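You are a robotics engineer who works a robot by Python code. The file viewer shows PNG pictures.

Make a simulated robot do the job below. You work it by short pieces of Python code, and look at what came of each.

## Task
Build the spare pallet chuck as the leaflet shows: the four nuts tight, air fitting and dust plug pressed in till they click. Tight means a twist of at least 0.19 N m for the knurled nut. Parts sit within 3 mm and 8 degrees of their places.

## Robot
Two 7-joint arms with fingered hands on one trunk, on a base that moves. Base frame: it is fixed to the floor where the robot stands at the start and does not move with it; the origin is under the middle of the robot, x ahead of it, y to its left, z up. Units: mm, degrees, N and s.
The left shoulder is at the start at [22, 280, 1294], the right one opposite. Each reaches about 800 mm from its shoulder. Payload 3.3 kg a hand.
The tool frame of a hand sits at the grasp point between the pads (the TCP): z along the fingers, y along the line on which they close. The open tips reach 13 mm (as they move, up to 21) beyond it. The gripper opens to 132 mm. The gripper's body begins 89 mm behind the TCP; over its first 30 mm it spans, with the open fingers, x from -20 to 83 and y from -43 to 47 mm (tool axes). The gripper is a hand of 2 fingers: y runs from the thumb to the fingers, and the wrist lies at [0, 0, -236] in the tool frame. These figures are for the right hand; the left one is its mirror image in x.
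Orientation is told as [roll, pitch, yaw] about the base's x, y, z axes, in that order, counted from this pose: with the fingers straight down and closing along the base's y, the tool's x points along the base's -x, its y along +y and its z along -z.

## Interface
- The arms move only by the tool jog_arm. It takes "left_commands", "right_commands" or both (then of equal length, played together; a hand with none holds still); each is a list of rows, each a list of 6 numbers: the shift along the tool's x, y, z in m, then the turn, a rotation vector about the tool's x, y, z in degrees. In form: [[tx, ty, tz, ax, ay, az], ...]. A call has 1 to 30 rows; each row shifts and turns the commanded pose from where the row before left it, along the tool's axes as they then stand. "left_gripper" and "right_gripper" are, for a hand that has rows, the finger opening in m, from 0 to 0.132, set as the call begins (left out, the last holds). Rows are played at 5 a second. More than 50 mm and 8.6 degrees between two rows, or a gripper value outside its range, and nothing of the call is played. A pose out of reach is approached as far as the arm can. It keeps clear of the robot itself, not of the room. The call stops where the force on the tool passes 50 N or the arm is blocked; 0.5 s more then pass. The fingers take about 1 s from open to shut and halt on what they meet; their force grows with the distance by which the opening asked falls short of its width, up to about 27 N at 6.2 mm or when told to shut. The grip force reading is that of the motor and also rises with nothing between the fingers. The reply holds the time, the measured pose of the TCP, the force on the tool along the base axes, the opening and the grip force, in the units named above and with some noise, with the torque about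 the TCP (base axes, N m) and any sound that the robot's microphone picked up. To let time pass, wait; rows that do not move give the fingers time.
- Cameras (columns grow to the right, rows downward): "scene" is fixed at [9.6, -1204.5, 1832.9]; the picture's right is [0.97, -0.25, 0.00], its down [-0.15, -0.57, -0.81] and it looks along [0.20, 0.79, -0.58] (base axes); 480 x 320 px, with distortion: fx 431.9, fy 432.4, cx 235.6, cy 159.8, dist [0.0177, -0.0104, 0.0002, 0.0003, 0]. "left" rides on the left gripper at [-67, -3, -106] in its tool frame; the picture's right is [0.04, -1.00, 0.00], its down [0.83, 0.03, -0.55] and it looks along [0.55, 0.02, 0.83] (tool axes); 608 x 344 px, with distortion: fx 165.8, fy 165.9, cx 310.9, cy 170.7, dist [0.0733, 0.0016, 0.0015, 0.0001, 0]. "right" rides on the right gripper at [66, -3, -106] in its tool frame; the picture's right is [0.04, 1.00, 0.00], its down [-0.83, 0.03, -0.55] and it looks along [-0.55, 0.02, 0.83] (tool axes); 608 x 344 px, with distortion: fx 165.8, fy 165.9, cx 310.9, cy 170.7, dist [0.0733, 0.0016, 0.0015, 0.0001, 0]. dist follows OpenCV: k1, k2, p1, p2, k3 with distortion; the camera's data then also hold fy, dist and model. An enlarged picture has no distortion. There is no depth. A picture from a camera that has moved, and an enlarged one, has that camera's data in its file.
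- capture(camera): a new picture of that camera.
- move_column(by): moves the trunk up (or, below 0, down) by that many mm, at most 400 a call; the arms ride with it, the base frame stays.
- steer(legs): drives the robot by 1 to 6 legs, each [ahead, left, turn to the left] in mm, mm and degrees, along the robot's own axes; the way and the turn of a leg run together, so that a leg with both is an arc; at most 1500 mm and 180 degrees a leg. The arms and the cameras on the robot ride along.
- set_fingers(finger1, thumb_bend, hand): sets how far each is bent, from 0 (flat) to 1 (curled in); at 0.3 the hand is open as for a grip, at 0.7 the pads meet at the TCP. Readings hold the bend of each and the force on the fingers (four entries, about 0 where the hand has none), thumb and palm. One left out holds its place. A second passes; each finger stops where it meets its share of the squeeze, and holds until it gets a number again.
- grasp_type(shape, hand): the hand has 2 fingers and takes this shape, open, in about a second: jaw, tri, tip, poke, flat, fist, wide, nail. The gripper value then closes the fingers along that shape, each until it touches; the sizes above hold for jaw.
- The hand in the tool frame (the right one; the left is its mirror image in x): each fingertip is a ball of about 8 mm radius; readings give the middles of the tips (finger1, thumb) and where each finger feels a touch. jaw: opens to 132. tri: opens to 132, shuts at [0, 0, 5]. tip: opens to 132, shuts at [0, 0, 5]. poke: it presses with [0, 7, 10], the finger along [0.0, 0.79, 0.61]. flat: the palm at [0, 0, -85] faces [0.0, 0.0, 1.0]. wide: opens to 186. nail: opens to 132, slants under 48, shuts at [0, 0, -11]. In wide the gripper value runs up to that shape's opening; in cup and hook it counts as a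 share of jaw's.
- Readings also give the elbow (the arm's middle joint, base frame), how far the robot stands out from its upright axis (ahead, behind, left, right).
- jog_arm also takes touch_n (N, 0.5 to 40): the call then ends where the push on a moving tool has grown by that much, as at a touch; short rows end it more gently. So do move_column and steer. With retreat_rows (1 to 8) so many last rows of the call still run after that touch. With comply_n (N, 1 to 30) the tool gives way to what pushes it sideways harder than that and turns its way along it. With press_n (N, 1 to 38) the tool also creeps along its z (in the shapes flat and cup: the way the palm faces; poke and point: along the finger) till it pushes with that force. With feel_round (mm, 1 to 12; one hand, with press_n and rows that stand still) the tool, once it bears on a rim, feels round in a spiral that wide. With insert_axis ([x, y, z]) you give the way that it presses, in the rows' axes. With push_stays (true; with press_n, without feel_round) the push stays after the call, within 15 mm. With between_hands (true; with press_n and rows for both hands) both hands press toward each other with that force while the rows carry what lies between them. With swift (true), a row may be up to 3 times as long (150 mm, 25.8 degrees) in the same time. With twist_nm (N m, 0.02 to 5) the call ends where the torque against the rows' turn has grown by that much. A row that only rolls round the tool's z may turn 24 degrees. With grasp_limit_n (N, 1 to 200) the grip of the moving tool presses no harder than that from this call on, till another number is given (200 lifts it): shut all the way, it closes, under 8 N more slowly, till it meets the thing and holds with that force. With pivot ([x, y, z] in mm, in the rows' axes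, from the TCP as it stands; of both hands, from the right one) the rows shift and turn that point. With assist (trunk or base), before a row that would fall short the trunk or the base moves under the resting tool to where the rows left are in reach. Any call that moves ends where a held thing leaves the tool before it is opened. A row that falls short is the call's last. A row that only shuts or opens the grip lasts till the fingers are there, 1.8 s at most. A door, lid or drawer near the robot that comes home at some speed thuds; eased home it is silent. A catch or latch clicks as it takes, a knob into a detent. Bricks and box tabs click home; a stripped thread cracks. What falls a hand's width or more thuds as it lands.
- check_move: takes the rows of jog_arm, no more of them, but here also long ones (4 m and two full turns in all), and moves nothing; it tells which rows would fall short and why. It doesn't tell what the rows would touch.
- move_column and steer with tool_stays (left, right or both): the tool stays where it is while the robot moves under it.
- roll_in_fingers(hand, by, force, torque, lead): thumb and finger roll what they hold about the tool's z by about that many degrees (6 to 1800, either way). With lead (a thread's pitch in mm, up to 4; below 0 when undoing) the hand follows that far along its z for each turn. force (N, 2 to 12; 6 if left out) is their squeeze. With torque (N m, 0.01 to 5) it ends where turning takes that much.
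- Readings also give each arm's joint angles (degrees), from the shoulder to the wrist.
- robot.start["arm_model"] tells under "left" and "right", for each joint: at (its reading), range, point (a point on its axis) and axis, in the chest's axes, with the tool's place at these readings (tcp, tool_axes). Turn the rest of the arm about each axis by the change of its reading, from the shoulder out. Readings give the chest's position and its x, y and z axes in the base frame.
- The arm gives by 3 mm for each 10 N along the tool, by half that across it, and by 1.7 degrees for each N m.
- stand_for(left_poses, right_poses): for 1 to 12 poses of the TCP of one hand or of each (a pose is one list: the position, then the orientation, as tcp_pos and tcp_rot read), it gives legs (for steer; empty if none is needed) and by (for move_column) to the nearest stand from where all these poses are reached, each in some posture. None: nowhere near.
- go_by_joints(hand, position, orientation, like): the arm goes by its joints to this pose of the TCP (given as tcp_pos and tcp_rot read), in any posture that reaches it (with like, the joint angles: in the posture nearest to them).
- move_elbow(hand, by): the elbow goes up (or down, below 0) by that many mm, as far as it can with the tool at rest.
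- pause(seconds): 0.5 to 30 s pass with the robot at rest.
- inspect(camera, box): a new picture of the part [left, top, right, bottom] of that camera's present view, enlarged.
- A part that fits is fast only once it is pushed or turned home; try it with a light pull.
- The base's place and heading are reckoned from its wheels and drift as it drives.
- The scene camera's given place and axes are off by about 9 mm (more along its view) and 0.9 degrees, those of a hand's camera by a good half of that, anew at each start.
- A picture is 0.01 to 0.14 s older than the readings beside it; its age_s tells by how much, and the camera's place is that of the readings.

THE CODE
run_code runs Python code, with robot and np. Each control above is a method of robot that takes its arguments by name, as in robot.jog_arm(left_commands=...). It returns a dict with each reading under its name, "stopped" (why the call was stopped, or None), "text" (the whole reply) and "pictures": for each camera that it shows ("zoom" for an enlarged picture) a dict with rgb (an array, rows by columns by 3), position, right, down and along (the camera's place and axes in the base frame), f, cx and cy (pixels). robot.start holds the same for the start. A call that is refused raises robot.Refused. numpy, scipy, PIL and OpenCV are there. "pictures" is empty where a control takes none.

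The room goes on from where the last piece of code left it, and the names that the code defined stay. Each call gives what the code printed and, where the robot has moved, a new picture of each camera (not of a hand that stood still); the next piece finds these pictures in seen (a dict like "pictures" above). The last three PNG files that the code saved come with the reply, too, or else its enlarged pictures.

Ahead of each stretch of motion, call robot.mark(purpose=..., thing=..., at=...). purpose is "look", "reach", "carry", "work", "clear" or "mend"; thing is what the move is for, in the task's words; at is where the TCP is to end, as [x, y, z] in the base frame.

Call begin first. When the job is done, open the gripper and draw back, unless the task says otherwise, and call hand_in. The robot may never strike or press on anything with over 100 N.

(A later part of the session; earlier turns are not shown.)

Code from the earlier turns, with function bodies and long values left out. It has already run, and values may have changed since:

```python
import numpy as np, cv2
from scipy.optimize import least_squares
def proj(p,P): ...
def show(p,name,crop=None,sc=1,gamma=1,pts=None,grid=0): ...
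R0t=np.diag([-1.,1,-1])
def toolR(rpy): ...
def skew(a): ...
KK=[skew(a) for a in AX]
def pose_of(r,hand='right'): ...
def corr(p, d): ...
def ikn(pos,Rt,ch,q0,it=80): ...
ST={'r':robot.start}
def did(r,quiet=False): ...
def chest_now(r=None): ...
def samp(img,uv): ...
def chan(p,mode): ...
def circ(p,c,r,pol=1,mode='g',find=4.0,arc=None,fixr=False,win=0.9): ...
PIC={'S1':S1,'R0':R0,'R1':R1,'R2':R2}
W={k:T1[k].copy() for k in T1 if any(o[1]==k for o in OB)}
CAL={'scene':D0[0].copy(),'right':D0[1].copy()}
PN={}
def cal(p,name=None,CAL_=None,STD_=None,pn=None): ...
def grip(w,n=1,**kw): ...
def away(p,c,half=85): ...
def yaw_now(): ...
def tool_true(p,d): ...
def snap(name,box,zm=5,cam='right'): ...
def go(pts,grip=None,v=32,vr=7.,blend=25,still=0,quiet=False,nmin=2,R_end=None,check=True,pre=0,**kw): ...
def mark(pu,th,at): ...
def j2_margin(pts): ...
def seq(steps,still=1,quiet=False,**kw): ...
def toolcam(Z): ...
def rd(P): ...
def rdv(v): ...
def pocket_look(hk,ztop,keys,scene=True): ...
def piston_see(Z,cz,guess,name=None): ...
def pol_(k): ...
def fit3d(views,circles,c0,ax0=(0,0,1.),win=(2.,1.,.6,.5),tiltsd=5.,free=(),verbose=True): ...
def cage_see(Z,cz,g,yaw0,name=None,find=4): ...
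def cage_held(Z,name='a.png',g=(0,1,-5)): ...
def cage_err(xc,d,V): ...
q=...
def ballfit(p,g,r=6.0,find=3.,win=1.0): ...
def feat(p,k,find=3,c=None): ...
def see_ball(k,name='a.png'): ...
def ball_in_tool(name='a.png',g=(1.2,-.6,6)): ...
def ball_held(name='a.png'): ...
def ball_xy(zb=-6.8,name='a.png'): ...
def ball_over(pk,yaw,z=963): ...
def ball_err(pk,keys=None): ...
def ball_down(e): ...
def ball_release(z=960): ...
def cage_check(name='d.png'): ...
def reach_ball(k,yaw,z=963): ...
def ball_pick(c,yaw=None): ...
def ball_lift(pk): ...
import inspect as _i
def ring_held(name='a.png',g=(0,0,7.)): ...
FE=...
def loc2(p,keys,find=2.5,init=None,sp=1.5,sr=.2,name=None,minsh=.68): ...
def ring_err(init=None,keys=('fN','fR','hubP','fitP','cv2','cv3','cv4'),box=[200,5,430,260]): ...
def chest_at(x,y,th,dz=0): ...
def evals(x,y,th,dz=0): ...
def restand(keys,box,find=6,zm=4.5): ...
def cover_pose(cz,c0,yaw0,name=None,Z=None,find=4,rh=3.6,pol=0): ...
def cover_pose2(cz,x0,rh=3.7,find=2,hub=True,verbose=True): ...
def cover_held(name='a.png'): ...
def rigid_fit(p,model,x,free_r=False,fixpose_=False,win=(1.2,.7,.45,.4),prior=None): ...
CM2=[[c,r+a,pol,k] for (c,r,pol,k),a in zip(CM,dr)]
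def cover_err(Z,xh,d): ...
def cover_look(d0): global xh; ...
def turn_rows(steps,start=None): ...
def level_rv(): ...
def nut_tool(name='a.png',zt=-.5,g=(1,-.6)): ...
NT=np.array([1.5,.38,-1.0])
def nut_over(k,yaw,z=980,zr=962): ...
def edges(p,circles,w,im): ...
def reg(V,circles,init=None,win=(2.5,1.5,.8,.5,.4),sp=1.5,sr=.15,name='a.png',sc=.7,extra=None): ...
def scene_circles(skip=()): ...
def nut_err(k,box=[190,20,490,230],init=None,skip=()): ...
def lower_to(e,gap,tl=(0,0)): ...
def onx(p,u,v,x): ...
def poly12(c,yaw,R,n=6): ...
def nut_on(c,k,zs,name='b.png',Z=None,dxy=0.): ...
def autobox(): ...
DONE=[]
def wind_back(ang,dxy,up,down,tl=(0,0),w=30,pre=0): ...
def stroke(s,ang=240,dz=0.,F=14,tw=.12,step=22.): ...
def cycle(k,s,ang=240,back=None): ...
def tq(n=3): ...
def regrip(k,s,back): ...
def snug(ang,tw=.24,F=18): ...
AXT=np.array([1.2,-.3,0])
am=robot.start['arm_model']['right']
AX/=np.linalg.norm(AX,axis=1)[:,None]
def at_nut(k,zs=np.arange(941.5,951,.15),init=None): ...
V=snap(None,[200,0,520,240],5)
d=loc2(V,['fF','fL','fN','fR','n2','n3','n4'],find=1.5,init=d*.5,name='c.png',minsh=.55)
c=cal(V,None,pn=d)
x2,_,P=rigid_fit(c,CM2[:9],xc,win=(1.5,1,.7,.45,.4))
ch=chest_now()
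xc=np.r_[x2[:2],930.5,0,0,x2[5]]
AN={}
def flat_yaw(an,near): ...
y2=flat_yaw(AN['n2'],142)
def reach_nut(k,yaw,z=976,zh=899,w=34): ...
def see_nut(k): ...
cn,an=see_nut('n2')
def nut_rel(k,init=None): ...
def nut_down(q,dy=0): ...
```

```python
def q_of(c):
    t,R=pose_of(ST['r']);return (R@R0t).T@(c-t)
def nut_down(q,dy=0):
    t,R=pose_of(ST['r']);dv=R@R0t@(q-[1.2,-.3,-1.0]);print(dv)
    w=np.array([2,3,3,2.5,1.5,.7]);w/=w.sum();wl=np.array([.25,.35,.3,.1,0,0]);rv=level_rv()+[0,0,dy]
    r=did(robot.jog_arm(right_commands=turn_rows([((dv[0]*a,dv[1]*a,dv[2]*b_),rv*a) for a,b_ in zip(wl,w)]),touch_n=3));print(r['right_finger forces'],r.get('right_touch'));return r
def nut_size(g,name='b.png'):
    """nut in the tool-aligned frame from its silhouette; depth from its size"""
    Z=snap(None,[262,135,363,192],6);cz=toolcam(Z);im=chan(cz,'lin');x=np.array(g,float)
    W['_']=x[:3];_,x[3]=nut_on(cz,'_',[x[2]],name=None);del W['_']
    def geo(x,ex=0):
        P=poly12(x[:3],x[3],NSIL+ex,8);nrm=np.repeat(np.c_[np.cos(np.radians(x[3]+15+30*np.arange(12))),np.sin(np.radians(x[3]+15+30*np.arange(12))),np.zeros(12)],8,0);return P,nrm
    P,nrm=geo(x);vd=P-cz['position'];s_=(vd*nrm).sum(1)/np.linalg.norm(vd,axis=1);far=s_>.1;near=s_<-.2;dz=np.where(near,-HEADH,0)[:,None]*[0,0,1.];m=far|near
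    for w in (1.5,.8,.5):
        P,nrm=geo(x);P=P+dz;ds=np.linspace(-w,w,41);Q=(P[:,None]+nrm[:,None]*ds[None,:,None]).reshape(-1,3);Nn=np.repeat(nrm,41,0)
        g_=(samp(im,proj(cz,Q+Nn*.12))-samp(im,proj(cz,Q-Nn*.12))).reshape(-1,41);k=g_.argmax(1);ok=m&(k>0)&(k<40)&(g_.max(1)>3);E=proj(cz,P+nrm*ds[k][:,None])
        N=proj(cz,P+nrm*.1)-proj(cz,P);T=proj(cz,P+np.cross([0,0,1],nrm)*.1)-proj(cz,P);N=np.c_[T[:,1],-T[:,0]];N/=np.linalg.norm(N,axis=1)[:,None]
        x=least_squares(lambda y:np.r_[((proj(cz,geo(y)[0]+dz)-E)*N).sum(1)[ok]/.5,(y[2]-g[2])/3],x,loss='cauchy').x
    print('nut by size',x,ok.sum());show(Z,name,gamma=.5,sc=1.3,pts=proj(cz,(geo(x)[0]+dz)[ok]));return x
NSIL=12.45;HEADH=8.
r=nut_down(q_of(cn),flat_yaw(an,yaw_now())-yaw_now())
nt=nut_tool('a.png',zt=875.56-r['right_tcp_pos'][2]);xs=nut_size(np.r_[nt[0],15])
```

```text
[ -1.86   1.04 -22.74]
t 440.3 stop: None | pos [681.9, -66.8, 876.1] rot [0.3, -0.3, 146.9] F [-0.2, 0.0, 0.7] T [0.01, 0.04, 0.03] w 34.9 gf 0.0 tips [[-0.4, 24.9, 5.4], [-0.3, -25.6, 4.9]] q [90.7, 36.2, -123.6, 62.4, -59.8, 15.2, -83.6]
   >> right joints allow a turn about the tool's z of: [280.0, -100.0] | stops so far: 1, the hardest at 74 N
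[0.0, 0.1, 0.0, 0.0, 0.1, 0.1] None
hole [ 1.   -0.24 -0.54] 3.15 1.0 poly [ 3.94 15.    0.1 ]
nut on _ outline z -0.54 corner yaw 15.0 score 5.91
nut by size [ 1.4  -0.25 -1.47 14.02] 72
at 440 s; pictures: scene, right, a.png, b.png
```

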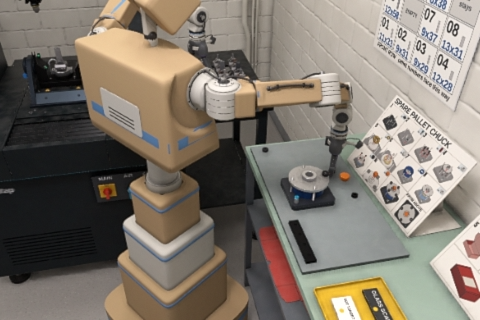

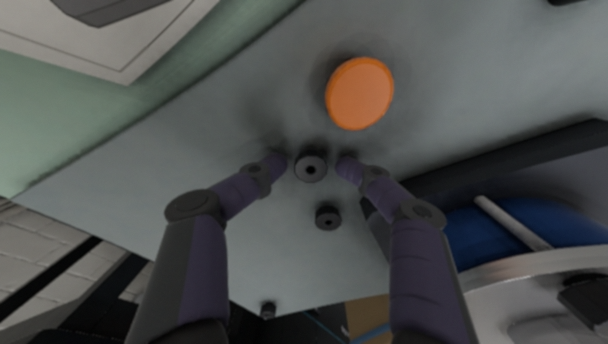

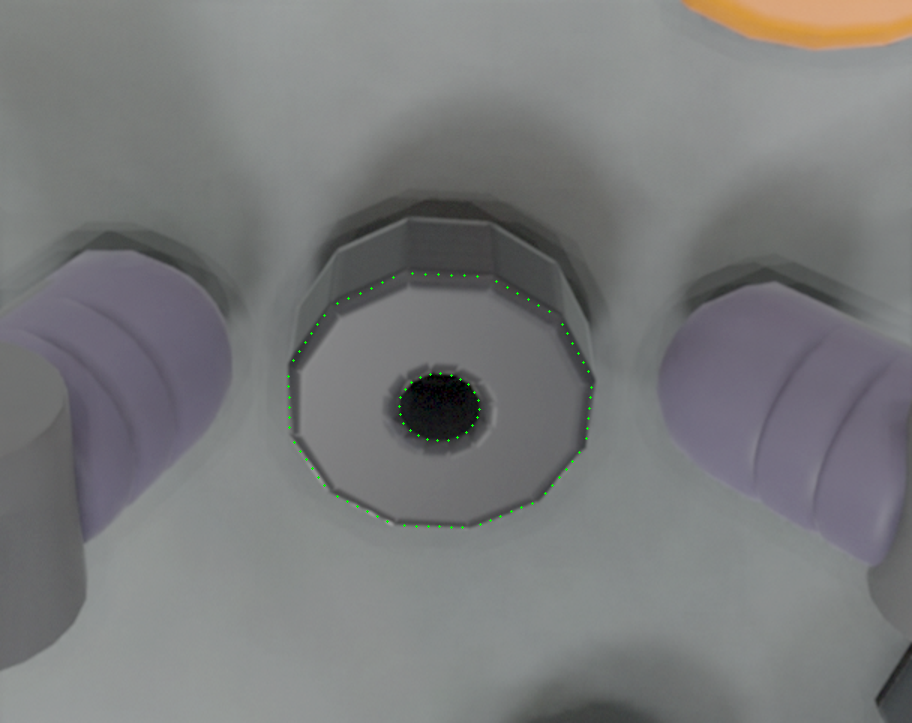

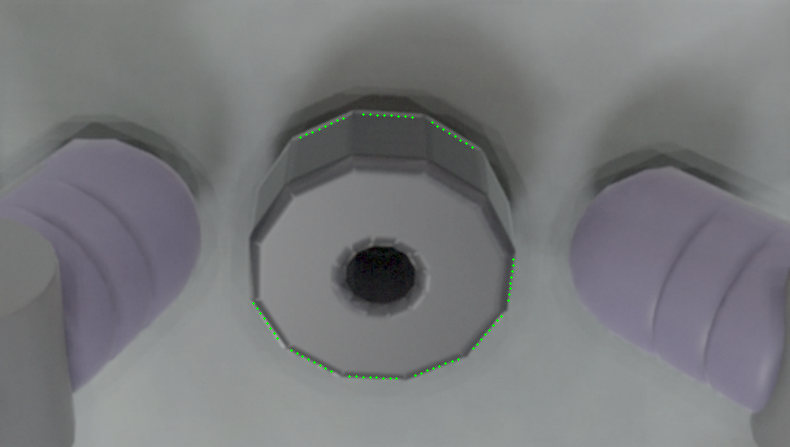

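```python
r=grip(0,1,grasp_limit_n=8);print(r['right_finger forces'],r.get('right_touch'));assert 17<r['right_gripper_width']<26
NH=13.1
def nut_over(k,yaw,z=974,zh=962.5):
    p,R=pose_of(ST['r']);y0=yaw_now();y0+=360*round((yaw-y0)/360-.25) if False else 0
    T=rd(W[k])-toolR([0,0,yaw])@(R0t@np.r_[NT[:2],0]);mark('carry','knurled nut',[T[0],T[1],949.5])
    pts=[(p[0],p[1],p[2]+22,y0),(p[0],p[1],z,y0+(yaw-y0)*.22),(T[0],T[1],z,yaw),(T[0],T[1],zh,yaw)];mg=j2_margin(pts);print(mg);assert min(mg)>=14
    r=go(pts,blend=[8,20,8],v=24,vr=8,still=1);print(r['right_finger forces']);return r
nt=nut_tool('b.png',zt=-1.0);NT=nt[0].copy()
r=nut_over('fN',222)
nt=nut_tool('b.png',zt=-1.0);NT=nt[0].copy()
def nut_err(k,init=None):
    V=snap(None,autobox(),5);d=reg(V,scene_circles(tuple(DONE)+(k[1],))+[(W['f'+j],2.03,-1,'all',.1) for j in DONE],init);t,R=tool_true(V,d);Rr=R@R0t
    b_=t+Rr@(NT-[0,0,NH]);e=b_-W[k];print('nut bottom - stud tip',e,'tool tilt',np.degrees(Rr[:2,2]),'true-read',t-V['tcp'][0]);return e,np.degrees(Rr[:2,2]),V,d
ONMAT=['n3','n4']
e,tl,V,d=nut_err('fN')
```

```text
t 441.6 stop: None | pos [682.0, -66.5, 876.0] rot [0.4, -0.4, 146.7] F [0.5, 0.6, 0.1] T [-0.01, 0.0, 0.01] w 21.1 gf 8.1 tips [[0.0, 18.7, 5.7], [-0.3, -16.4, 4.0]] q [90.7, 36.2, -123.6, 62.4, -59.8, 15.1, -83.5]
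   >> right joints allow a turn about the tool's z of: [280.0, -100.0] | stops so far: 1, the hardest at 74 N
[6.4, 0.0, 0.0, 0.0, 6.3, 0.1] [[1.6, 12.6, 4.1], [-1.3, -10.1, 3.9]]
hole [ 1.38  1.47 -1.  ] 3.16 1.0 poly [ 3.66 18.    0.1 ]
[58, 56, 26, 27]
t 444.9 stop: None | pos [490.2, -151.7, 963.5] rot [0.3, 0.3, -137.8] F [1.3, 0.0, -0.1] T [-0.01, 0.01, 0.01] w 21.4 gf 8.3 tips [[0.0, 18.7, 5.7], [-0.3, -16.4, 4.0]] q [115.9, 66.4, -128.1, 137.0, -73.0, -4.2, -122.4]
   >> right joints allow a turn about the tool's z of: [290.0, -50.0] | stops so far: 1, the hardest at 74 N
[6.8, 0.0, 0.0, 0.0, 7.0, 0.0]
hole [ 1.53  1.7  -1.  ] 3.18 0.94 poly [ 4.39 16.5   0.1 ]
reg [-0.37 -2.32  1.96  0.   -0.3  -0.17] [(0, 59, 59), (2, 62, 64), (3, 36, 42), (4, 60, 62), (5, 12, 12), (6, 17, 35), (7, 16, 16), (8, 7, 21), (9, 6, 6), (12, 37, 37)]
nut bottom - stud tip [-0.17 -1.33  4.1 ] tool tilt [-0.67  0.27] true-read [ 1.27  1.8  -2.91]
at 445 s; pictures: scene, right, b.png, a.png
```

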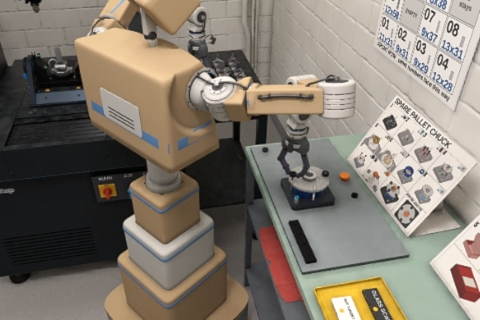

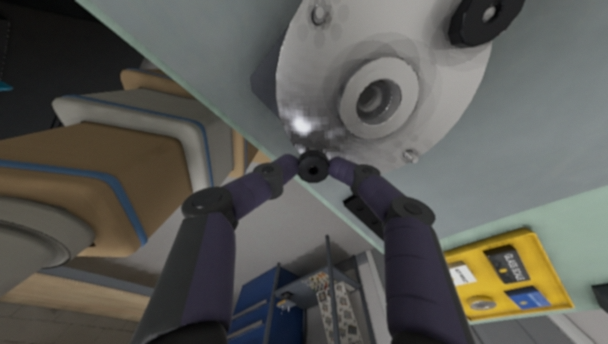

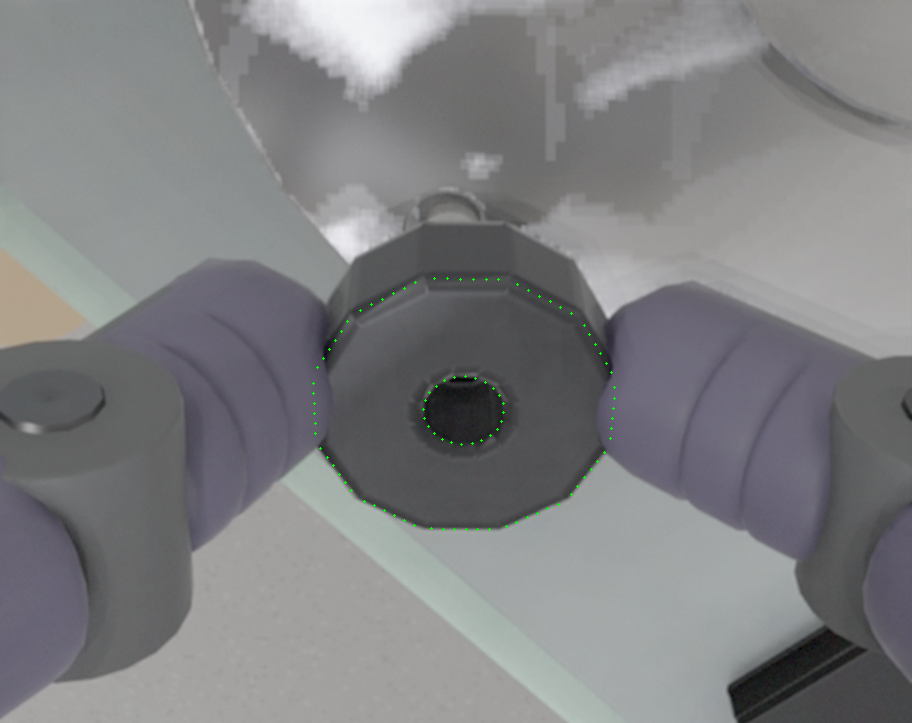

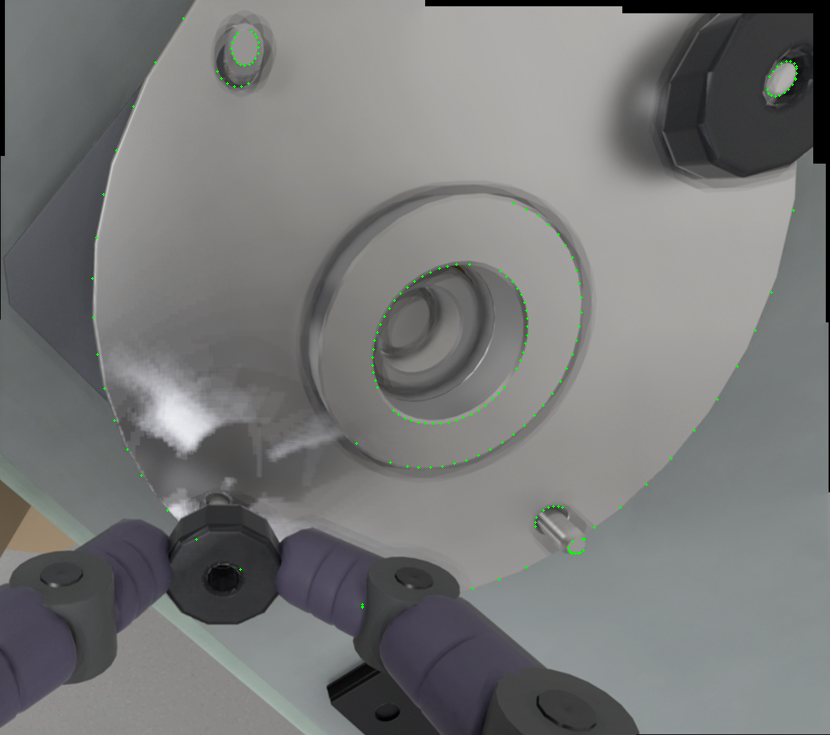

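```python
def nut_insert(e,tl):
    z0=ST['r']['right_tcp_pos'][2];dv=rdv([-e[0],-e[1],0]);rv=np.array([tl[1],-tl[0],0])*.7;dv[:2]-=np.cross(np.radians(rv),[0,0,-14.])[:2]
    h=max(e[2]-2.,.4);st=[((dv[0]*a,dv[1]*a,-h*b_),rv*a) for a,b_ in ((.6,.3),(.4,.7))]+[((0,0,-a),(0,0,0)) for a in (1,1,1,1.3,1.5,1.5,1.2,.9,.8,.7,.7,.7)]
    r=did(robot.jog_arm(right_commands=turn_rows(st)+[[0]*6],touch_n=2.6));print('sank',round(z0-r['right_tcp_pos'][2],1),r['right_finger forces'],r.get('right_touch'));return r
r=nut_insert(e,tl)
s=at_nut('fN')
```

```text
t 447.8 stop: stopped in row 12 (right hand): the force on the tool changed by as much as was asked; the commanded pose now lies on the row's line, as far along as the tool got | pos [489.2, -149.6, 950.4] rot [-0.2, -0.1, -137.9] F [-0.3, 1.9, -0.3] T [0.0, 0.02, 0.0] w 21.5 gf 8.1 tips [[0.7, 18.9, 4.1], [-0.3, -16.4, 4.0]] q [113.2, 66.2, -128.6, 135.2, -71.0, -5.9, -124.2]
   >> right joints allow a turn about the tool's z of: [290.0, -40.0] | stops so far: 1, the hardest at 74 N | stopped in row 12 (right hand): the force on the tool changed by as much as was asked; the commanded pose now lies on the row's line, as far along as the tool got
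sank 13.1 [6.0, 0.1, 0.0, 0.0, 7.4, 0.0] [[0.9, 12.8, 3.7], [-1.2, -10.4, 4.4]]
reg [ 1.76 -2.21  1.02  0.19 -0.12 -0.11] [(0, 49, 49), (2, 65, 67), (3, 35, 43), (4, 63, 64), (5, 12, 12), (6, 24, 35), (7, 16, 16), (8, 6, 17), (9, 16, 22)]
stud tip seen [0.22 0.5 ] 0.7
nut on _ outline z 948.1 corner yaw 28.5 score 7.54
axis - stud [-1.37  0.85] TCP z 948.53 yaw -137.8 off flats -1.3 tilt [0.23 0.17]
at 448 s; pictures: scene, right, a.png, b.png
```

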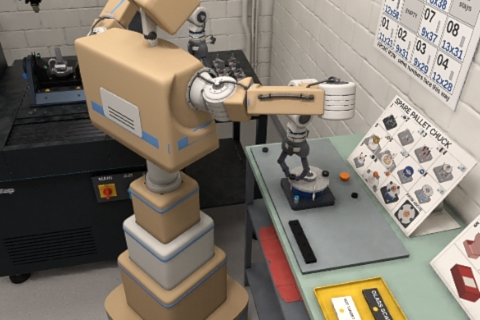

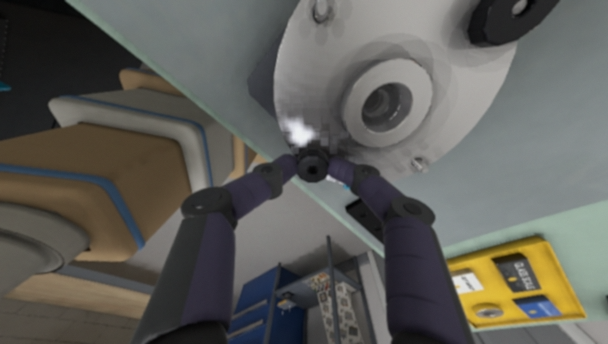

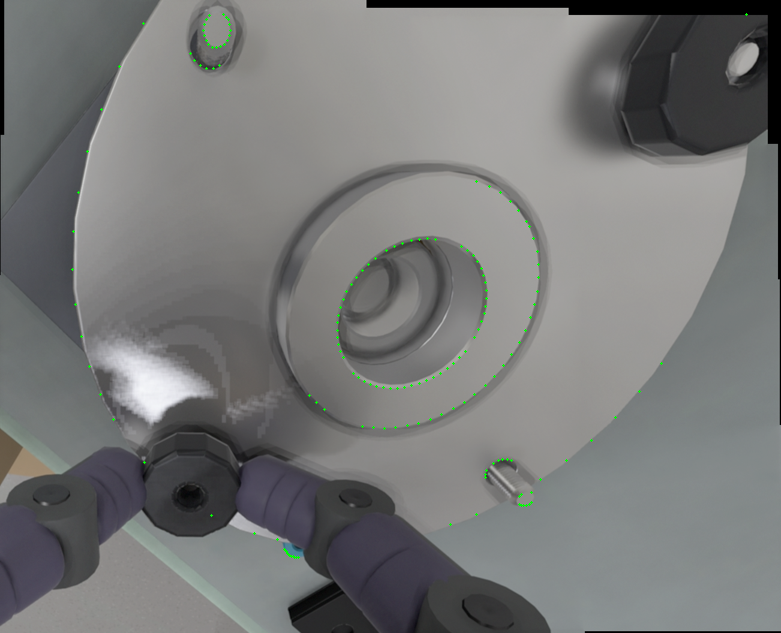

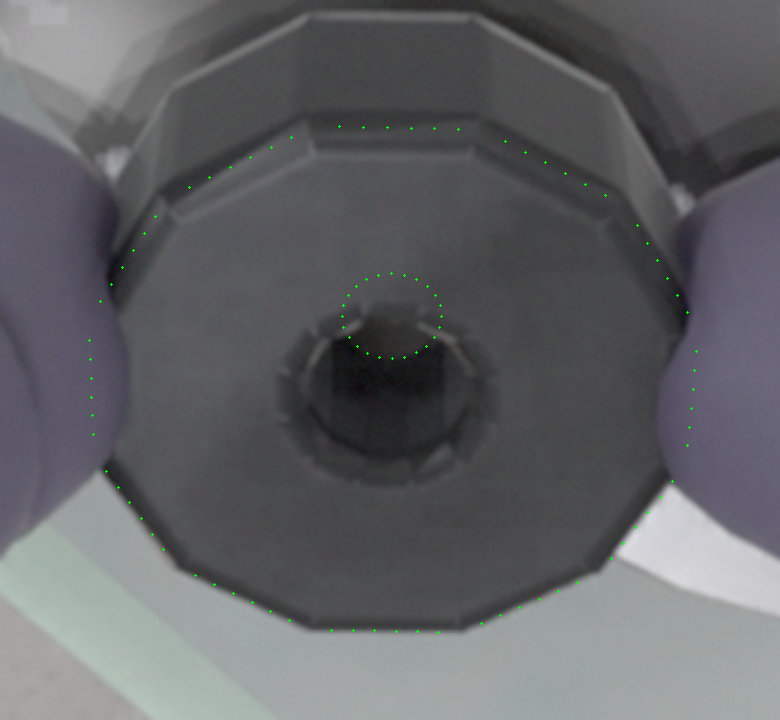

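```python
def first_stroke(k,s,ang=270):
    p,R=pose_of(ST['r']);mark('work','knurled nut',rd(np.r_[W[k][:2],946]));y0=yaw_now()
    pv=.5*(R.T@rdv(np.r_[-s['e'],0])+R0t@(NT-AXT));pv[2]=0;print('pivot',pv)
    n=int(np.ceil(ang/21+1.2));ww=np.ones(n);ww[0]=.35;ww[1]=.7;ww[-1]=.55;ww*=ang/ww.sum();rows=[[0]*6]+[[0,0,0,0,0,float(a)] for a in ww]
    t=robot.check_move(right_commands=rows)['text']
    if not t.startswith('every'): raise RuntimeError(t)
    r=did(robot.jog_arm(right_commands=rows,pivot=[float(a) for a in pv],press_n=2,twist_nm=.15,grasp_limit_n=10));print('turned',round((y0-yaw_now())%360,1),r['right_finger forces'],r.get('right_touch'));return r
r=first_stroke('fN',s)
s=at_nut('fN')
```

```text
pivot [0.06 1.78 0.  ]
t 451.4 stop: None | pos [490.5, -152.6, 949.9] rot [0.1, 0.4, -48.0] F [-3.0, -0.2, 2.5] T [0.02, 0.04, 0.01] w 19.8 gf 10.3 tips [[-0.4, 19.9, 5.1], [0.5, -15.9, 4.8]] q [99.6, 69.8, -111.0, 135.0, -78.6, -6.5, 145.0]
   >> right joints allow a turn about the tool's z of: [20.0, -310.0] | stops so far: 1, the hardest at 74 N
turned 270.1 [8.2, 0.1, 0.1, 0.0, 10.2, 0.0] [[0.0, 13.3, 4.7], [-0.3, -10.3, 4.9]]
reg [-0.35 -2.06  1.52  0.14  0.01  0.07] [(0, 53, 53), (1, 23, 23), (2, 50, 55), (3, 31, 31), (4, 34, 34), (5, 13, 17), (6, 39, 39), (7, 19, 19), (8, 12, 40), (9, 1, 1)]
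stud tip seen [0.   0.38] 0.86
nut on _ outline z 947.2 corner yaw 1.5 score 6.85
axis - stud [-0.97 -1.55] TCP z 947.65 yaw -47.8 off flats -4.3 tilt [ 0.13 -0.23]
at 451 s; pictures: scene, right, a.png, b.png
```

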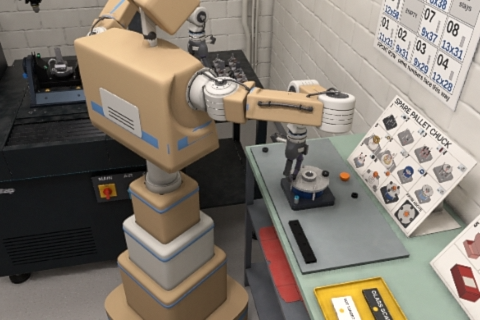

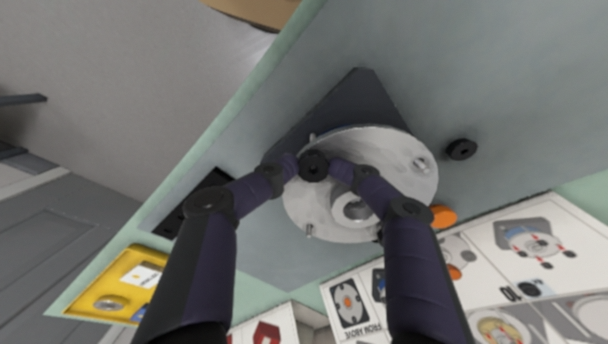

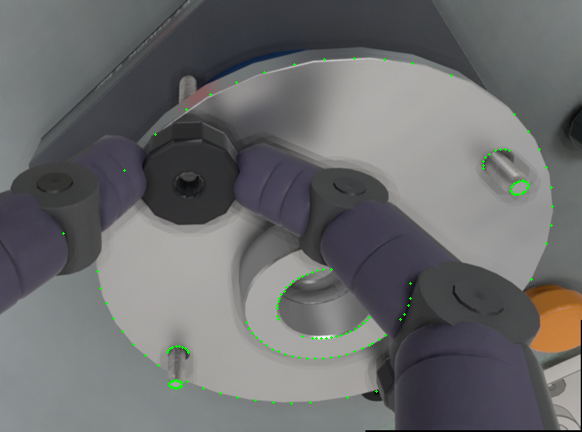

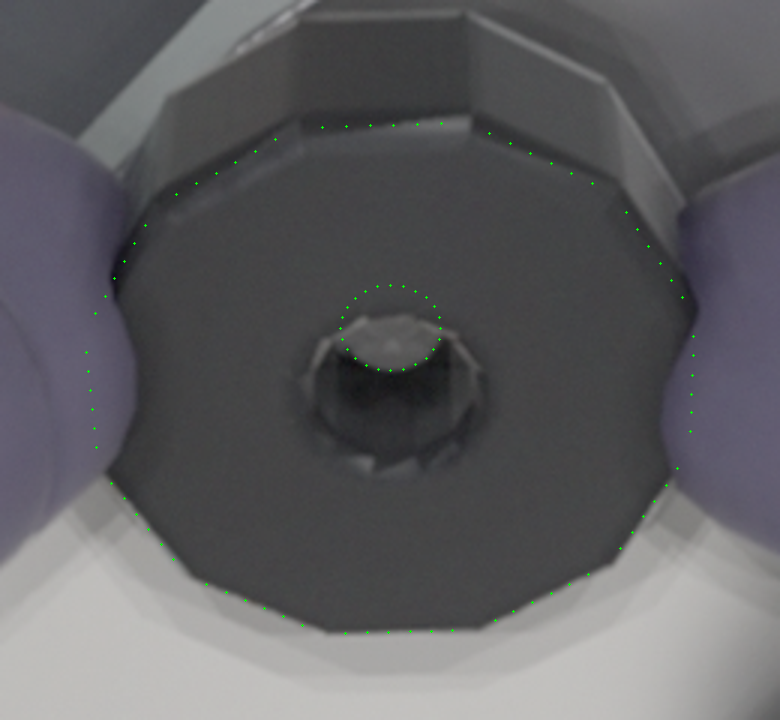

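```python
def run_down(k,s,ystart=222,yend=-45,nmax=6):
    for i in range(nmax):
        y=(s['yaw']+90)%360-90;s=regrip(k,s,ystart-y)
        y=(s['yaw']+90)%360-90;ang=y-yend;left=(s['zn']-943.6)*360;slow=left<ang+90;print('== stroke',i,'ang',round(ang),'left about',round(left),'slow',slow)
        r=stroke(s,ang,dz=s['dz'],F=15 if slow else 13,tw=.2 if slow else .13,step=(13. if ang<300 else 14.) if slow else 22.);s=at_nut(k)
        if r['stopped']: break
    return r,s
r,s=run_down('fN',s)
```

```text
t 456.0 stop: None | pos [490.0, -152.6, 950.1] rot [-0.1, -0.1, -133.3] F [-1.2, -0.1, 1.0] T [0.02, -0.01, -0.01] w 30.4 gf 0.0 tips [[0.6, 22.6, 4.6], [0.6, -23.4, 4.5]] q [108.1, 68.0, -121.1, 135.2, -74.9, -5.6, -129.1]
   >> right joints allow a turn about the tool's z of: [300.0, -40.0] | stops so far: 1, the hardest at 74 N
[0.1, 0.0, 0.0, 0.1, 0.1, 0.0]
reg [ 0.79 -2.67  0.99  0.17  0.   -0.1 ] [(0, 47, 47), (2, 66, 69), (3, 34, 41), (4, 63, 63), (5, 12, 12), (6, 27, 32), (7, 16, 17), (8, 7, 22), (9, 13, 21)]
stud tip seen [0.12 0.56] 0.66
nut on _ outline z 947.35 corner yaw 1.5 score 7.66
axis - stud [-1.   -0.99] TCP z 947.98 yaw -133.2 off flats 0.3 tilt [0.21 0.17]
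== stroke 0 ang 272 left about 1350 slow False
t 459.7 stop: None | pos [491.7, -151.1, 949.2] rot [0.0, 0.2, -45.6] F [-4.0, 0.3, 0.8] T [0.01, 0.02, 0.04] w 18.0 gf 12.7 tips [[0.2, 17.0, 5.0], [0.1, -17.4, 5.5]] q [106.3, 68.6, -118.6, 135.0, -75.9, -5.6, 142.8]
   >> right joints allow a turn about the tool's z of: [30.0, -310.0] | stops so far: 1, the hardest at 74 N
turned 272.3 [10.7, 0.0, 0.1, 0.1, 13.8, 0.0] [[0.2, 11.9, 4.6], [0.7, -10.6, 4.3]]
reg [-0.84 -1.11  0.77  0.09 -0.01  0.04] [(0, 54, 54), (1, 23, 23), (2, 52, 56), (3, 34, 35), (4, 34, 34), (5, 11, 16), (6, 39, 40), (7, 18, 19), (8, 12, 39), (9, 2, 2)]
stud tip seen [0.04 0.48] 0.89
nut on _ outline z 946.45 corner yaw 4.5 score 6.73
axis - stud [ 0.12 -0.69] TCP z 948.04 yaw -45.4 off flats -4.9 tilt [ 0.09 -0.07]
t 465.1 stop: None | pos [492.1, -150.5, 950.6] rot [0.0, 0.0, -130.1] F [-0.7, 0.0, 0.1] T [0.01, -0.01, -0.01] w 29.0 gf 0.1 tips [[-0.1, 23.5, 4.3], [-0.1, -23.9, 5.0]] q [108.0, 67.9, -120.0, 135.2, -75.8, -5.1, -131.8]
   >> right joints allow a turn about the tool's z of: [300.0, -40.0] | stops so far: 1, the hardest at 74 N
[0.0, 0.1, 0.1, 0.0, 0.0, 0.0]
reg [ 0.9  -1.57  1.44  0.19 -0.01 -0.17] [(0, 51, 51), (2, 65, 69), (3, 30, 41), (4, 61, 61), (5, 11, 12), (6, 30, 36), (7, 19, 19), (8, 7, 20), (9, 11, 16)]
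stud tip seen [0.07 0.55] 0.89
nut on _ outline z 946.6 corner yaw 4.5 score 7.67
axis - stud [0.52 0.11] TCP z 948.75 yaw -130.1 off flats 0.4 tilt [0.04 0.21]
== stroke 1 ang 275 left about 1080 slow False
t 469.0 stop: None | pos [490.3, -150.4, 948.7] rot [-0.3, 0.1, -45.5] F [-2.3, 0.1, 0.1] T [0.02, 0.01, 0.07] w 19.1 gf 12.8 tips [[-0.4, 16.6, 4.7], [0.3, -16.8, 4.8]] q [104.2, 68.4, -116.6, 134.7, -76.6, -5.9, 142.9]
   >> right joints allow a turn about the tool's z of: [30.0, -310.0] | stops so far: 1, the hardest at 74 N
turned 275.4 [11.1, 0.1, 0.0, 0.0, 12.9, 0.0] [[0.3, 12.2, 5.2], [0.4, -10.4, 3.8]]
reg [-0.27 -0.46  2.16  0.03  0.02 -0.03] [(0, 49, 49), (1, 24, 24), (2, 61, 62), (3, 35, 35), (4, 37, 37), (5, 10, 16), (6, 40, 40), (7, 19, 19), (8, 11, 39), (9, 1, 1)]
stud tip seen [0.05 0.44] 0.84
nut on _ outline z 945.7 corner yaw 3.0 score 6.49
axis - stud [-0.06 -0.41] TCP z 946.68 yaw -45.4 off flats -3.4 tilt [0.26 0.16]
t 473.6 stop: None | pos [490.5, -150.8, 950.7] rot [-0.4, 0.0, -131.6] F [0.8, -0.2, 0.2] T [-0.01, 0.0, -0.02] w 28.6 gf 0.1 tips [[-0.4, 23.5, 5.2], [-0.5, -23.5, 4.7]] q [104.8, 68.6, -117.2, 134.9, -76.2, -6.0, -131.0]
   >> right joints allow a turn about the tool's z of: [300.0, -40.0] | stops so far: 1, the hardest at 74 N
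[0.0, 0.0, 0.0, 0.0, 0.0, 0.0]
reg [ 1.43 -2.8   1.05  0.4  -0.05 -0.08] [(0, 43, 43), (2, 65, 70), (3, 31, 41), (4, 59, 62), (5, 5, 11), (6, 28, 35), (7, 16, 18), (8, 14, 34), (9, 33, 41)]
stud tip seen [-0.01  0.25] 0.9
nut on _ outline z 945.85 corner yaw 4.5 score 7.21
axis - stud [0.01 0.42] TCP z 948.72 yaw -131.5 off flats -1.0 tilt [0.48 0.1 ]
== stroke 2 ang 274 left about 810 slow False
t 477.4 stop: None | pos [491.7, -152.0, 947.6] rot [-0.1, 0.2, -45.6] F [-3.2, 0.5, -0.2] T [-0.01, 0.03, 0.04] w 17.7 gf 12.9 tips [[0.2, 16.9, 5.5], [-0.4, -17.1, 4.9]] q [103.9, 68.5, -117.0, 134.5, -76.1, -6.5, 142.6]
   >> right joints allow a turn about the tool's z of: [30.0, -310.0] | stops so far: 1, the hardest at 74 N
turned 274.0 [11.3, 0.1, 0.0, 0.1, 13.1, 0.1] [[0.2, 12.2, 4.6], [0.5, -11.3, 5.2]]
reg [-0.48 -1.52  0.9   0.11 -0.    0.1 ] [(0, 53, 53), (1, 16, 16), (2, 58, 61), (3, 33, 35), (4, 34, 35), (5, 13, 16), (6, 40, 40), (7, 19, 19), (8, 40, 40), (9, 3, 3)]
stud tip seen [0.13 0.04] 0.93
nut on _ outline z 944.95 corner yaw 3.0 score 6.84
axis - stud [ 0.11 -0.74] TCP z 946.14 yaw -45.4 off flats -3.4 tilt [0.17 0.04]
t 485.3 stop: None | pos [490.9, -151.1, 948.8] rot [-0.1, -0.1, -131.8] F [0.7, -0.7, -0.5] T [-0.02, 0.05, 0.01] w 29.0 gf 0.1 tips [[0.5, 22.3, 5.6], [0.6, -22.6, 5.0]] q [105.1, 68.0, -118.1, 134.7, -75.9, -6.2, -130.6]
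   >> right joints allow a turn about the tool's z of: [300.0, -40.0] | stops so far: 1, the hardest at 74 N
[0.0, 0.1, 0.0, 0.1, 0.0, 0.0]
reg [ 0.67 -2.08  1.04  0.33 -0.13  0.15] [(0, 50, 50), (2, 65, 69), (3, 30, 41), (4, 58, 62), (5, 10, 13), (6, 9, 20), (7, 18, 18), (8, 29, 36), (9, 44, 46)]
stud tip seen [-0.26 -0.07] 0.99
nut on _ outline z 944.95 corner yaw 6.0 score 7.75
axis - stud [-0.11  0.44] TCP z 947.16 yaw -131.5 off flats -2.5 tilt [0.33 0.28]
== stroke 3 ang 274 left about 486 slow False
t 489.4 stop: None | pos [491.2, -150.7, 947.0] rot [0.0, -0.1, -45.7] F [-3.2, -0.2, 0.6] T [-0.03, 0.02, 0.0] w 19.4 gf 13.1 tips [[0.1, 16.5, 4.8], [0.0, -15.6, 4.5]] q [105.5, 68.2, -117.6, 135.3, -76.6, -5.9, 143.9]
   >> right joints allow a turn about the tool's z of: [30.0, -310.0] | stops so far: 1, the hardest at 74 N
turned 273.9 [10.9, 0.0, 0.0, 0.0, 13.0, 0.1] [[0.2, 11.7, 3.8], [-0.5, -11.3, 3.5]]
reg [-1.01 -0.8   1.22  0.16 -0.04  0.25] [(0, 50, 50), (1, 21, 21), (2, 59, 63), (3, 33, 35), (4, 47, 47), (5, 6, 13), (6, 39, 39), (7, 19, 19), (8, 31, 40), (9, 1, 1)]
stud tip seen [ 0.34 -0.01] 1.0
nut on _ outline z 944.2 corner yaw 4.5 score 6.57
axis - stud [-0.3  -0.33] TCP z 945.72 yaw -45.3 off flats -4.8 tilt [-0.11  0.26]
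t 494.1 stop: None | pos [491.3, -152.3, 947.9] rot [-0.1, -0.1, -130.5] F [1.0, 0.0, -0.7] T [-0.02, -0.01, -0.01] w 30.6 gf 0.1 tips [[-0.4, 22.5, 5.3], [-0.7, -22.7, 5.1]] q [105.3, 68.3, -117.8, 134.8, -76.2, -6.0, -132.0]
   >> right joints allow a turn about the tool's z of: [300.0, -40.0] | stops so far: 1, the hardest at 74 N
[0.1, 0.0, 0.0, 0.1, 0.0, 0.0]
reg [ 0.47 -1.88  0.67  0.32 -0.1   0.24] [(0, 46, 46), (2, 66, 71), (3, 31, 40), (4, 61, 61), (5, 6, 10), (6, 29, 36), (7, 18, 19), (8, 34, 34), (9, 42, 47)]
stud tip seen [-0.15 -0.09] 0.94
nut on _ outline z 944.35 corner yaw 4.5 score 7.23
axis - stud [ 0.02 -0.53] TCP z 946.66 yaw -130.1 off flats 0.4 tilt [0.37 0.23]
== stroke 4 ang 275 left about 270 slow True
t 499.3 stop: stopped in row 22 (right hand): the torque grew by the amount asked; the commanded pose is now the measured one | pos [492.6, -151.5, 946.3] rot [0.1, 0.2, 16.1] F [0.1, -1.6, -0.5] T [-0.05, 0.01, 0.13] w 20.0 gf 15.0 tips [[-0.3, 16.9, 4.3], [0.0, -17.2, 4.2]] q [102.8, 68.6, -115.3, 134.4, -76.9, -6.2, 80.9]
   >> right joints allow a turn about the tool's z of: [90.0, -250.0] | stops so far: 1, the hardest at 74 N | stopped in row 22 (right hand): the torque grew by the amount asked; the commanded pose is now the measured one
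turned 213.4 [13.9, 0.0, 0.0, 0.0, 14.5, 0.0] [[-0.6, 11.8, 4.1], [0.5, -11.1, 3.4]]
reg [-0.41 -1.16  0.47 -0.16  0.02  0.52] [(0, 39, 39), (1, 21, 21), (2, 64, 65), (3, 46, 52), (4, 38, 38), (5, 2, 10), (6, 29, 34), (7, 2, 2), (8, 5, 7), (9, 50, 50), (10, 10, 14)]
stud tip seen [0.78 0.41] 1.0
nut on _ outline z 943.6 corner yaw 18.0 score 6.23
axis - stud [ 0.92 -0.29] TCP z 945.09 yaw 16.7 off flats 13.7 tilt [0.27 0.3 ]
at 499 s; pictures: scene, right, a.png, b.png
```

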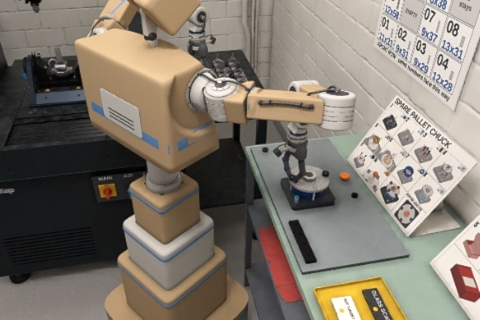

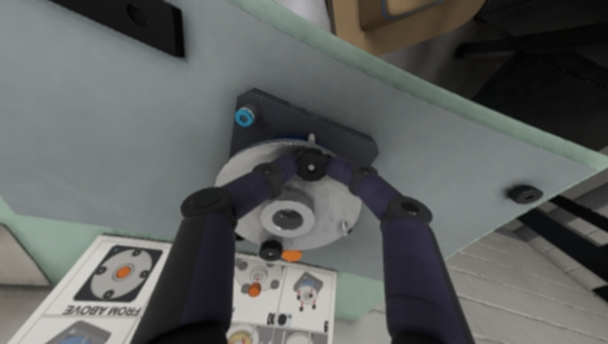

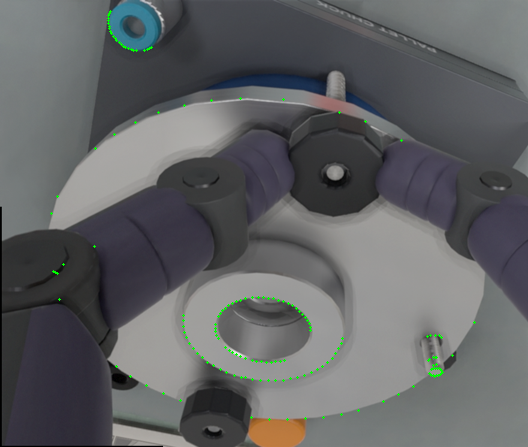

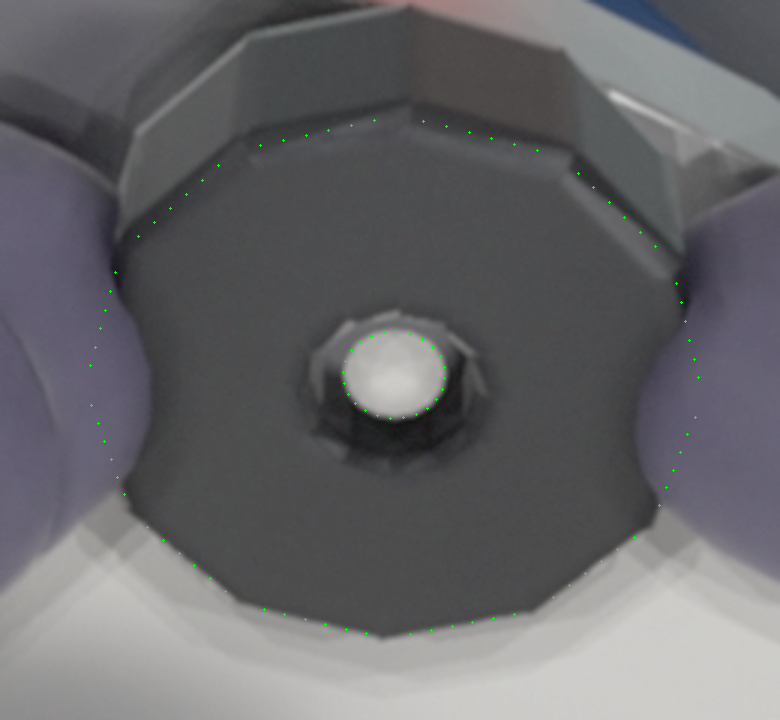

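```python
src=_i.getsource(nut_on).replace("np.arange(0,30,1.5)","np.arange(0,30,.75)");exec(src)
ZS=np.arange(943.0,944.4,.15)
r=snug(10,tw=.24,F=21);T=tq(2);s=at_nut('fN',zs=ZS)
```

```text
t 501.3 stop: None | pos [492.2, -151.8, 946.1] rot [0.0, 0.3, 6.7] F [1.3, -1.5, -0.9] T [0.0, -0.01, 0.26] w 20.5 gf 21.6 tips [[-0.3, 16.9, 4.3], [0.0, -17.2, 4.2]] q [102.4, 68.7, -114.7, 134.7, -77.2, -6.5, 90.7]
   >> right joints allow a turn about the tool's z of: [80.0, -260.0] | stops so far: 1, the hardest at 74 N
turned 9.4 [20.7, 0.0, 0.0, 0.0, 22.5, 0.1] [[-1.6, 13.3, 3.6], [1.2, -11.8, 4.2]]
torque z [0.29 0.35] mean [0.02 0.01 0.32] force [ 2.   -1.27 -0.05]
reg [-0.75 -1.27  0.35  0.   -0.07  0.53] [(0, 43, 43), (1, 23, 23), (2, 65, 65), (3, 46, 52), (4, 37, 37), (5, 4, 10), (6, 12, 39), (8, 4, 6), (9, 50, 50), (10, 8, 13)]
stud tip seen [0.83 0.31] 1.0
nut on _ outline z 943.6 corner yaw 13.5 score 6.22
axis - stud [ 0.39 -0.7 ] TCP z 945.1 yaw 7.3 off flats 8.8 tilt [0.26 0.27]
at 502 s; pictures: scene, right, a.png, b.png
```

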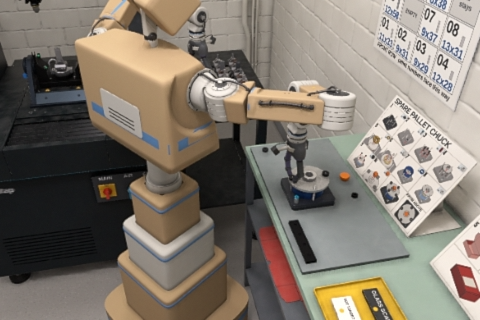

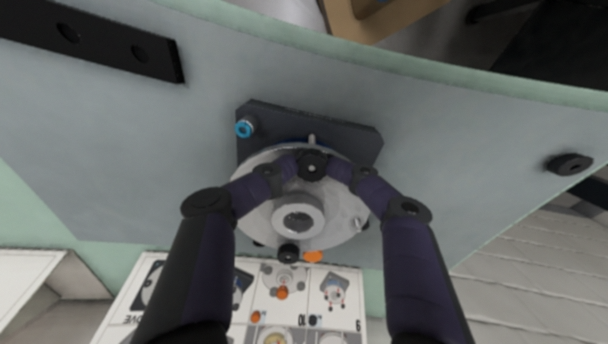

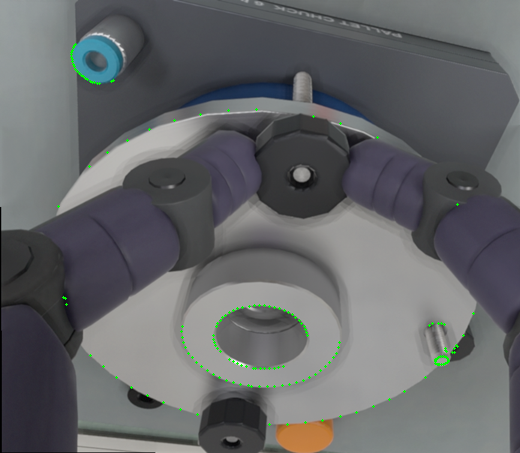

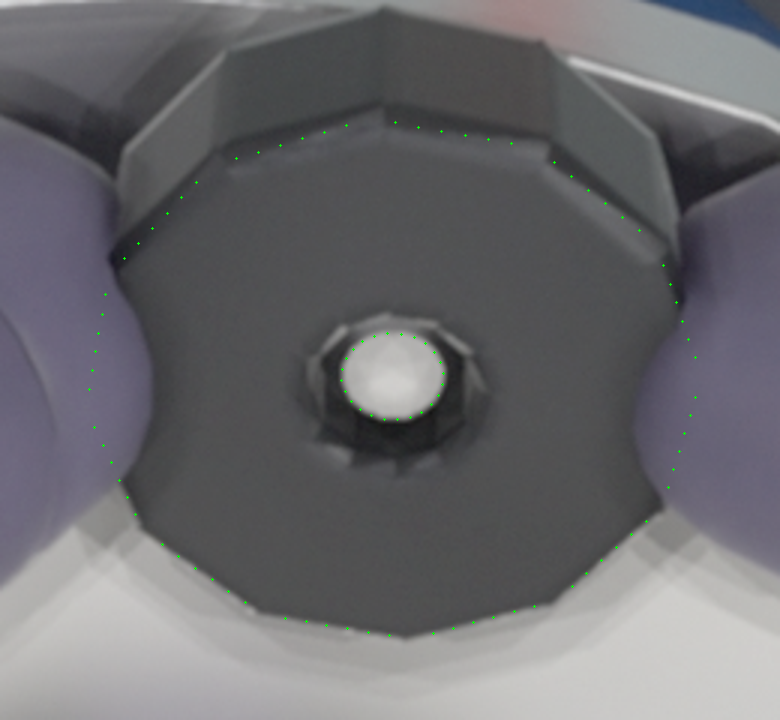

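```python
def nut_leave(k):
    DONE.append(k[1]);p,_=pose_of(ST['r']);mark('clear','knurled nut',[p[0],p[1],975])
    return seq([(0,0,0),(0,0,3),(0,0,7),(0,0,9),(0,0,7),(0,0,3)],still=0,right_gripper=.027)
def recover_cover(box=None):
    global xc
    V=snap(None,box or autobox(),5);d=reg(V,scene_circles(tuple(DONE)),name=None)
    d=loc2(V,['fF','fL','fN','fR','fitP']+ONMAT,find=1.5,init=d,name='c.png',minsh=.55);c=cal(V,None,pn=d)
    x2,_,P=rigid_fit(c,CM2[:5]+[CM2[5+i] for i,k in enumerate('FLNR') if k not in DONE],xc,win=(1.5,1,.7,.45,.4));print('cover moved',x2-xc);show(V,'a.png',gamma=.7,sc=.7,pts=proj(c,P));return x2,V,d
r=nut_leave('fN')
x2,V,d=recover_cover([215,50,560,260])
```

```text
t 504.3 stop: None | pos [491.3, -151.6, 975.1] rot [0.1, 0.2, 6.0] F [-0.1, -0.2, -0.5] T [-0.01, 0.02, 0.0] w 27.7 gf 0.0 tips [[-0.3, 20.8, 4.2], [0.1, -22.0, 3.6]] q [113.2, 68.8, -118.6, 137.3, -79.1, 0.2, 93.4]
   >> right joints allow a turn about the tool's z of: [80.0, -260.0] | stops so far: 1, the hardest at 74 N
reg [-1.21  0.34  1.4  -0.15 -0.18  0.58] [(0, 50, 50), (1, 30, 30), (2, 64, 64), (3, 50, 52), (4, 15, 15), (5, 7, 13), (6, 34, 34), (8, 4, 9), (9, 46, 46), (10, 2, 6)]
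loc [-2.31 -1.54  2.27  0.38 -0.53  0.05] {'fF': [0.04, -0.22], 'fL': [0.31, 0.21], 'fN': [0.13, 0.01], 'fitP': [-0.2, 0.72], 'n3': [-0.0, -0.28], 'n4': [-0.07, -0.06]}
rigid [ 550.14 -153.16  929.64    0.31   -0.56   -3.45] dr  [(48, 48), (30, 30), (64, 64), (47, 52), (17, 17), (21, 28)]
cover moved [ 0.29 -0.22 -0.86  0.31 -0.56 -0.54]
at 504 s; pictures: scene, right, c.png, a.png
```

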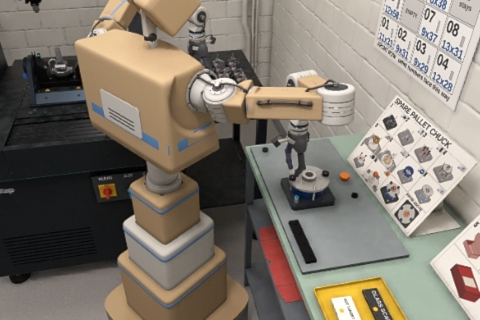

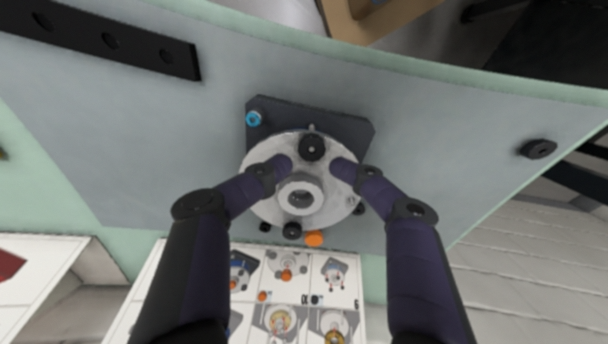

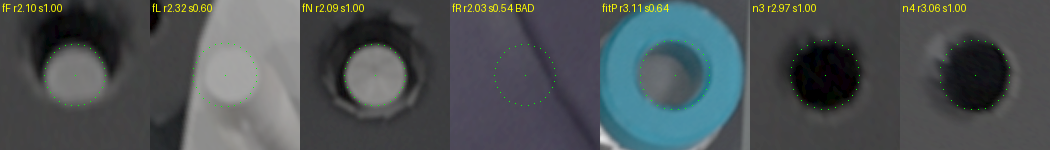

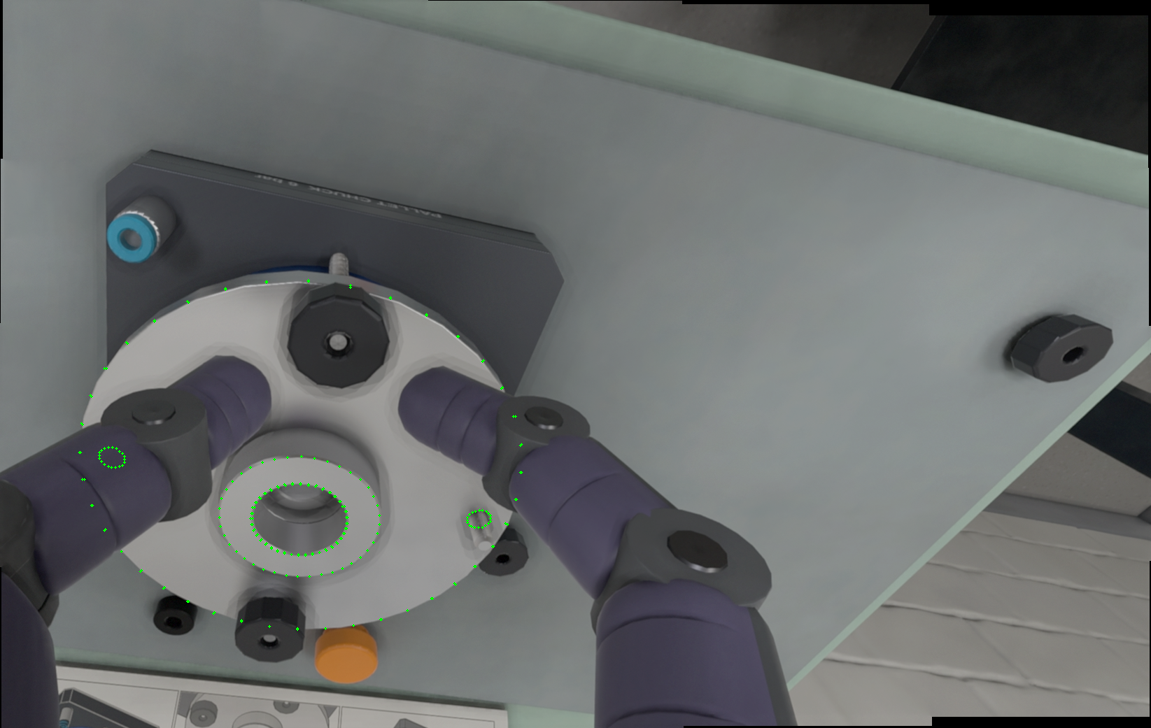

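```python
xc[:2]=(xc[:2]+x2[:2])/2;xc[5]=(xc[5]+x2[5])/2
r=reach_nut('n3',flat_yaw(AN['n3'],87))
cn,an=see_nut('n3')
```

```text
[51, 53]
t 507.3 stop: None | pos [625.1, -54.2, 899.5] rot [-0.1, 0.2, 85.6] F [0.5, -0.4, 0.4] T [-0.03, -0.03, 0.02] w 35.5 gf 0.1 tips [[0.8, 24.5, 5.0], [-0.1, -26.1, 3.9]] q [96.6, 40.6, -124.3, 85.4, -60.2, 6.6, -7.4]
   >> right joints allow a turn about the tool's z of: [190.0, -170.0] | stops so far: 1, the hardest at 74 N
nut seen [624.08 -52.05 875.56] vs map [-1.03  0.27  0.  ] (np.float64(3.159939894684529), 0.04302754379021275, np.float64(0.9555555555555556))
nut on _ outline z 875.41 corner yaw 12.75 score 5.0
at 507 s; pictures: scene, right, b.png
```

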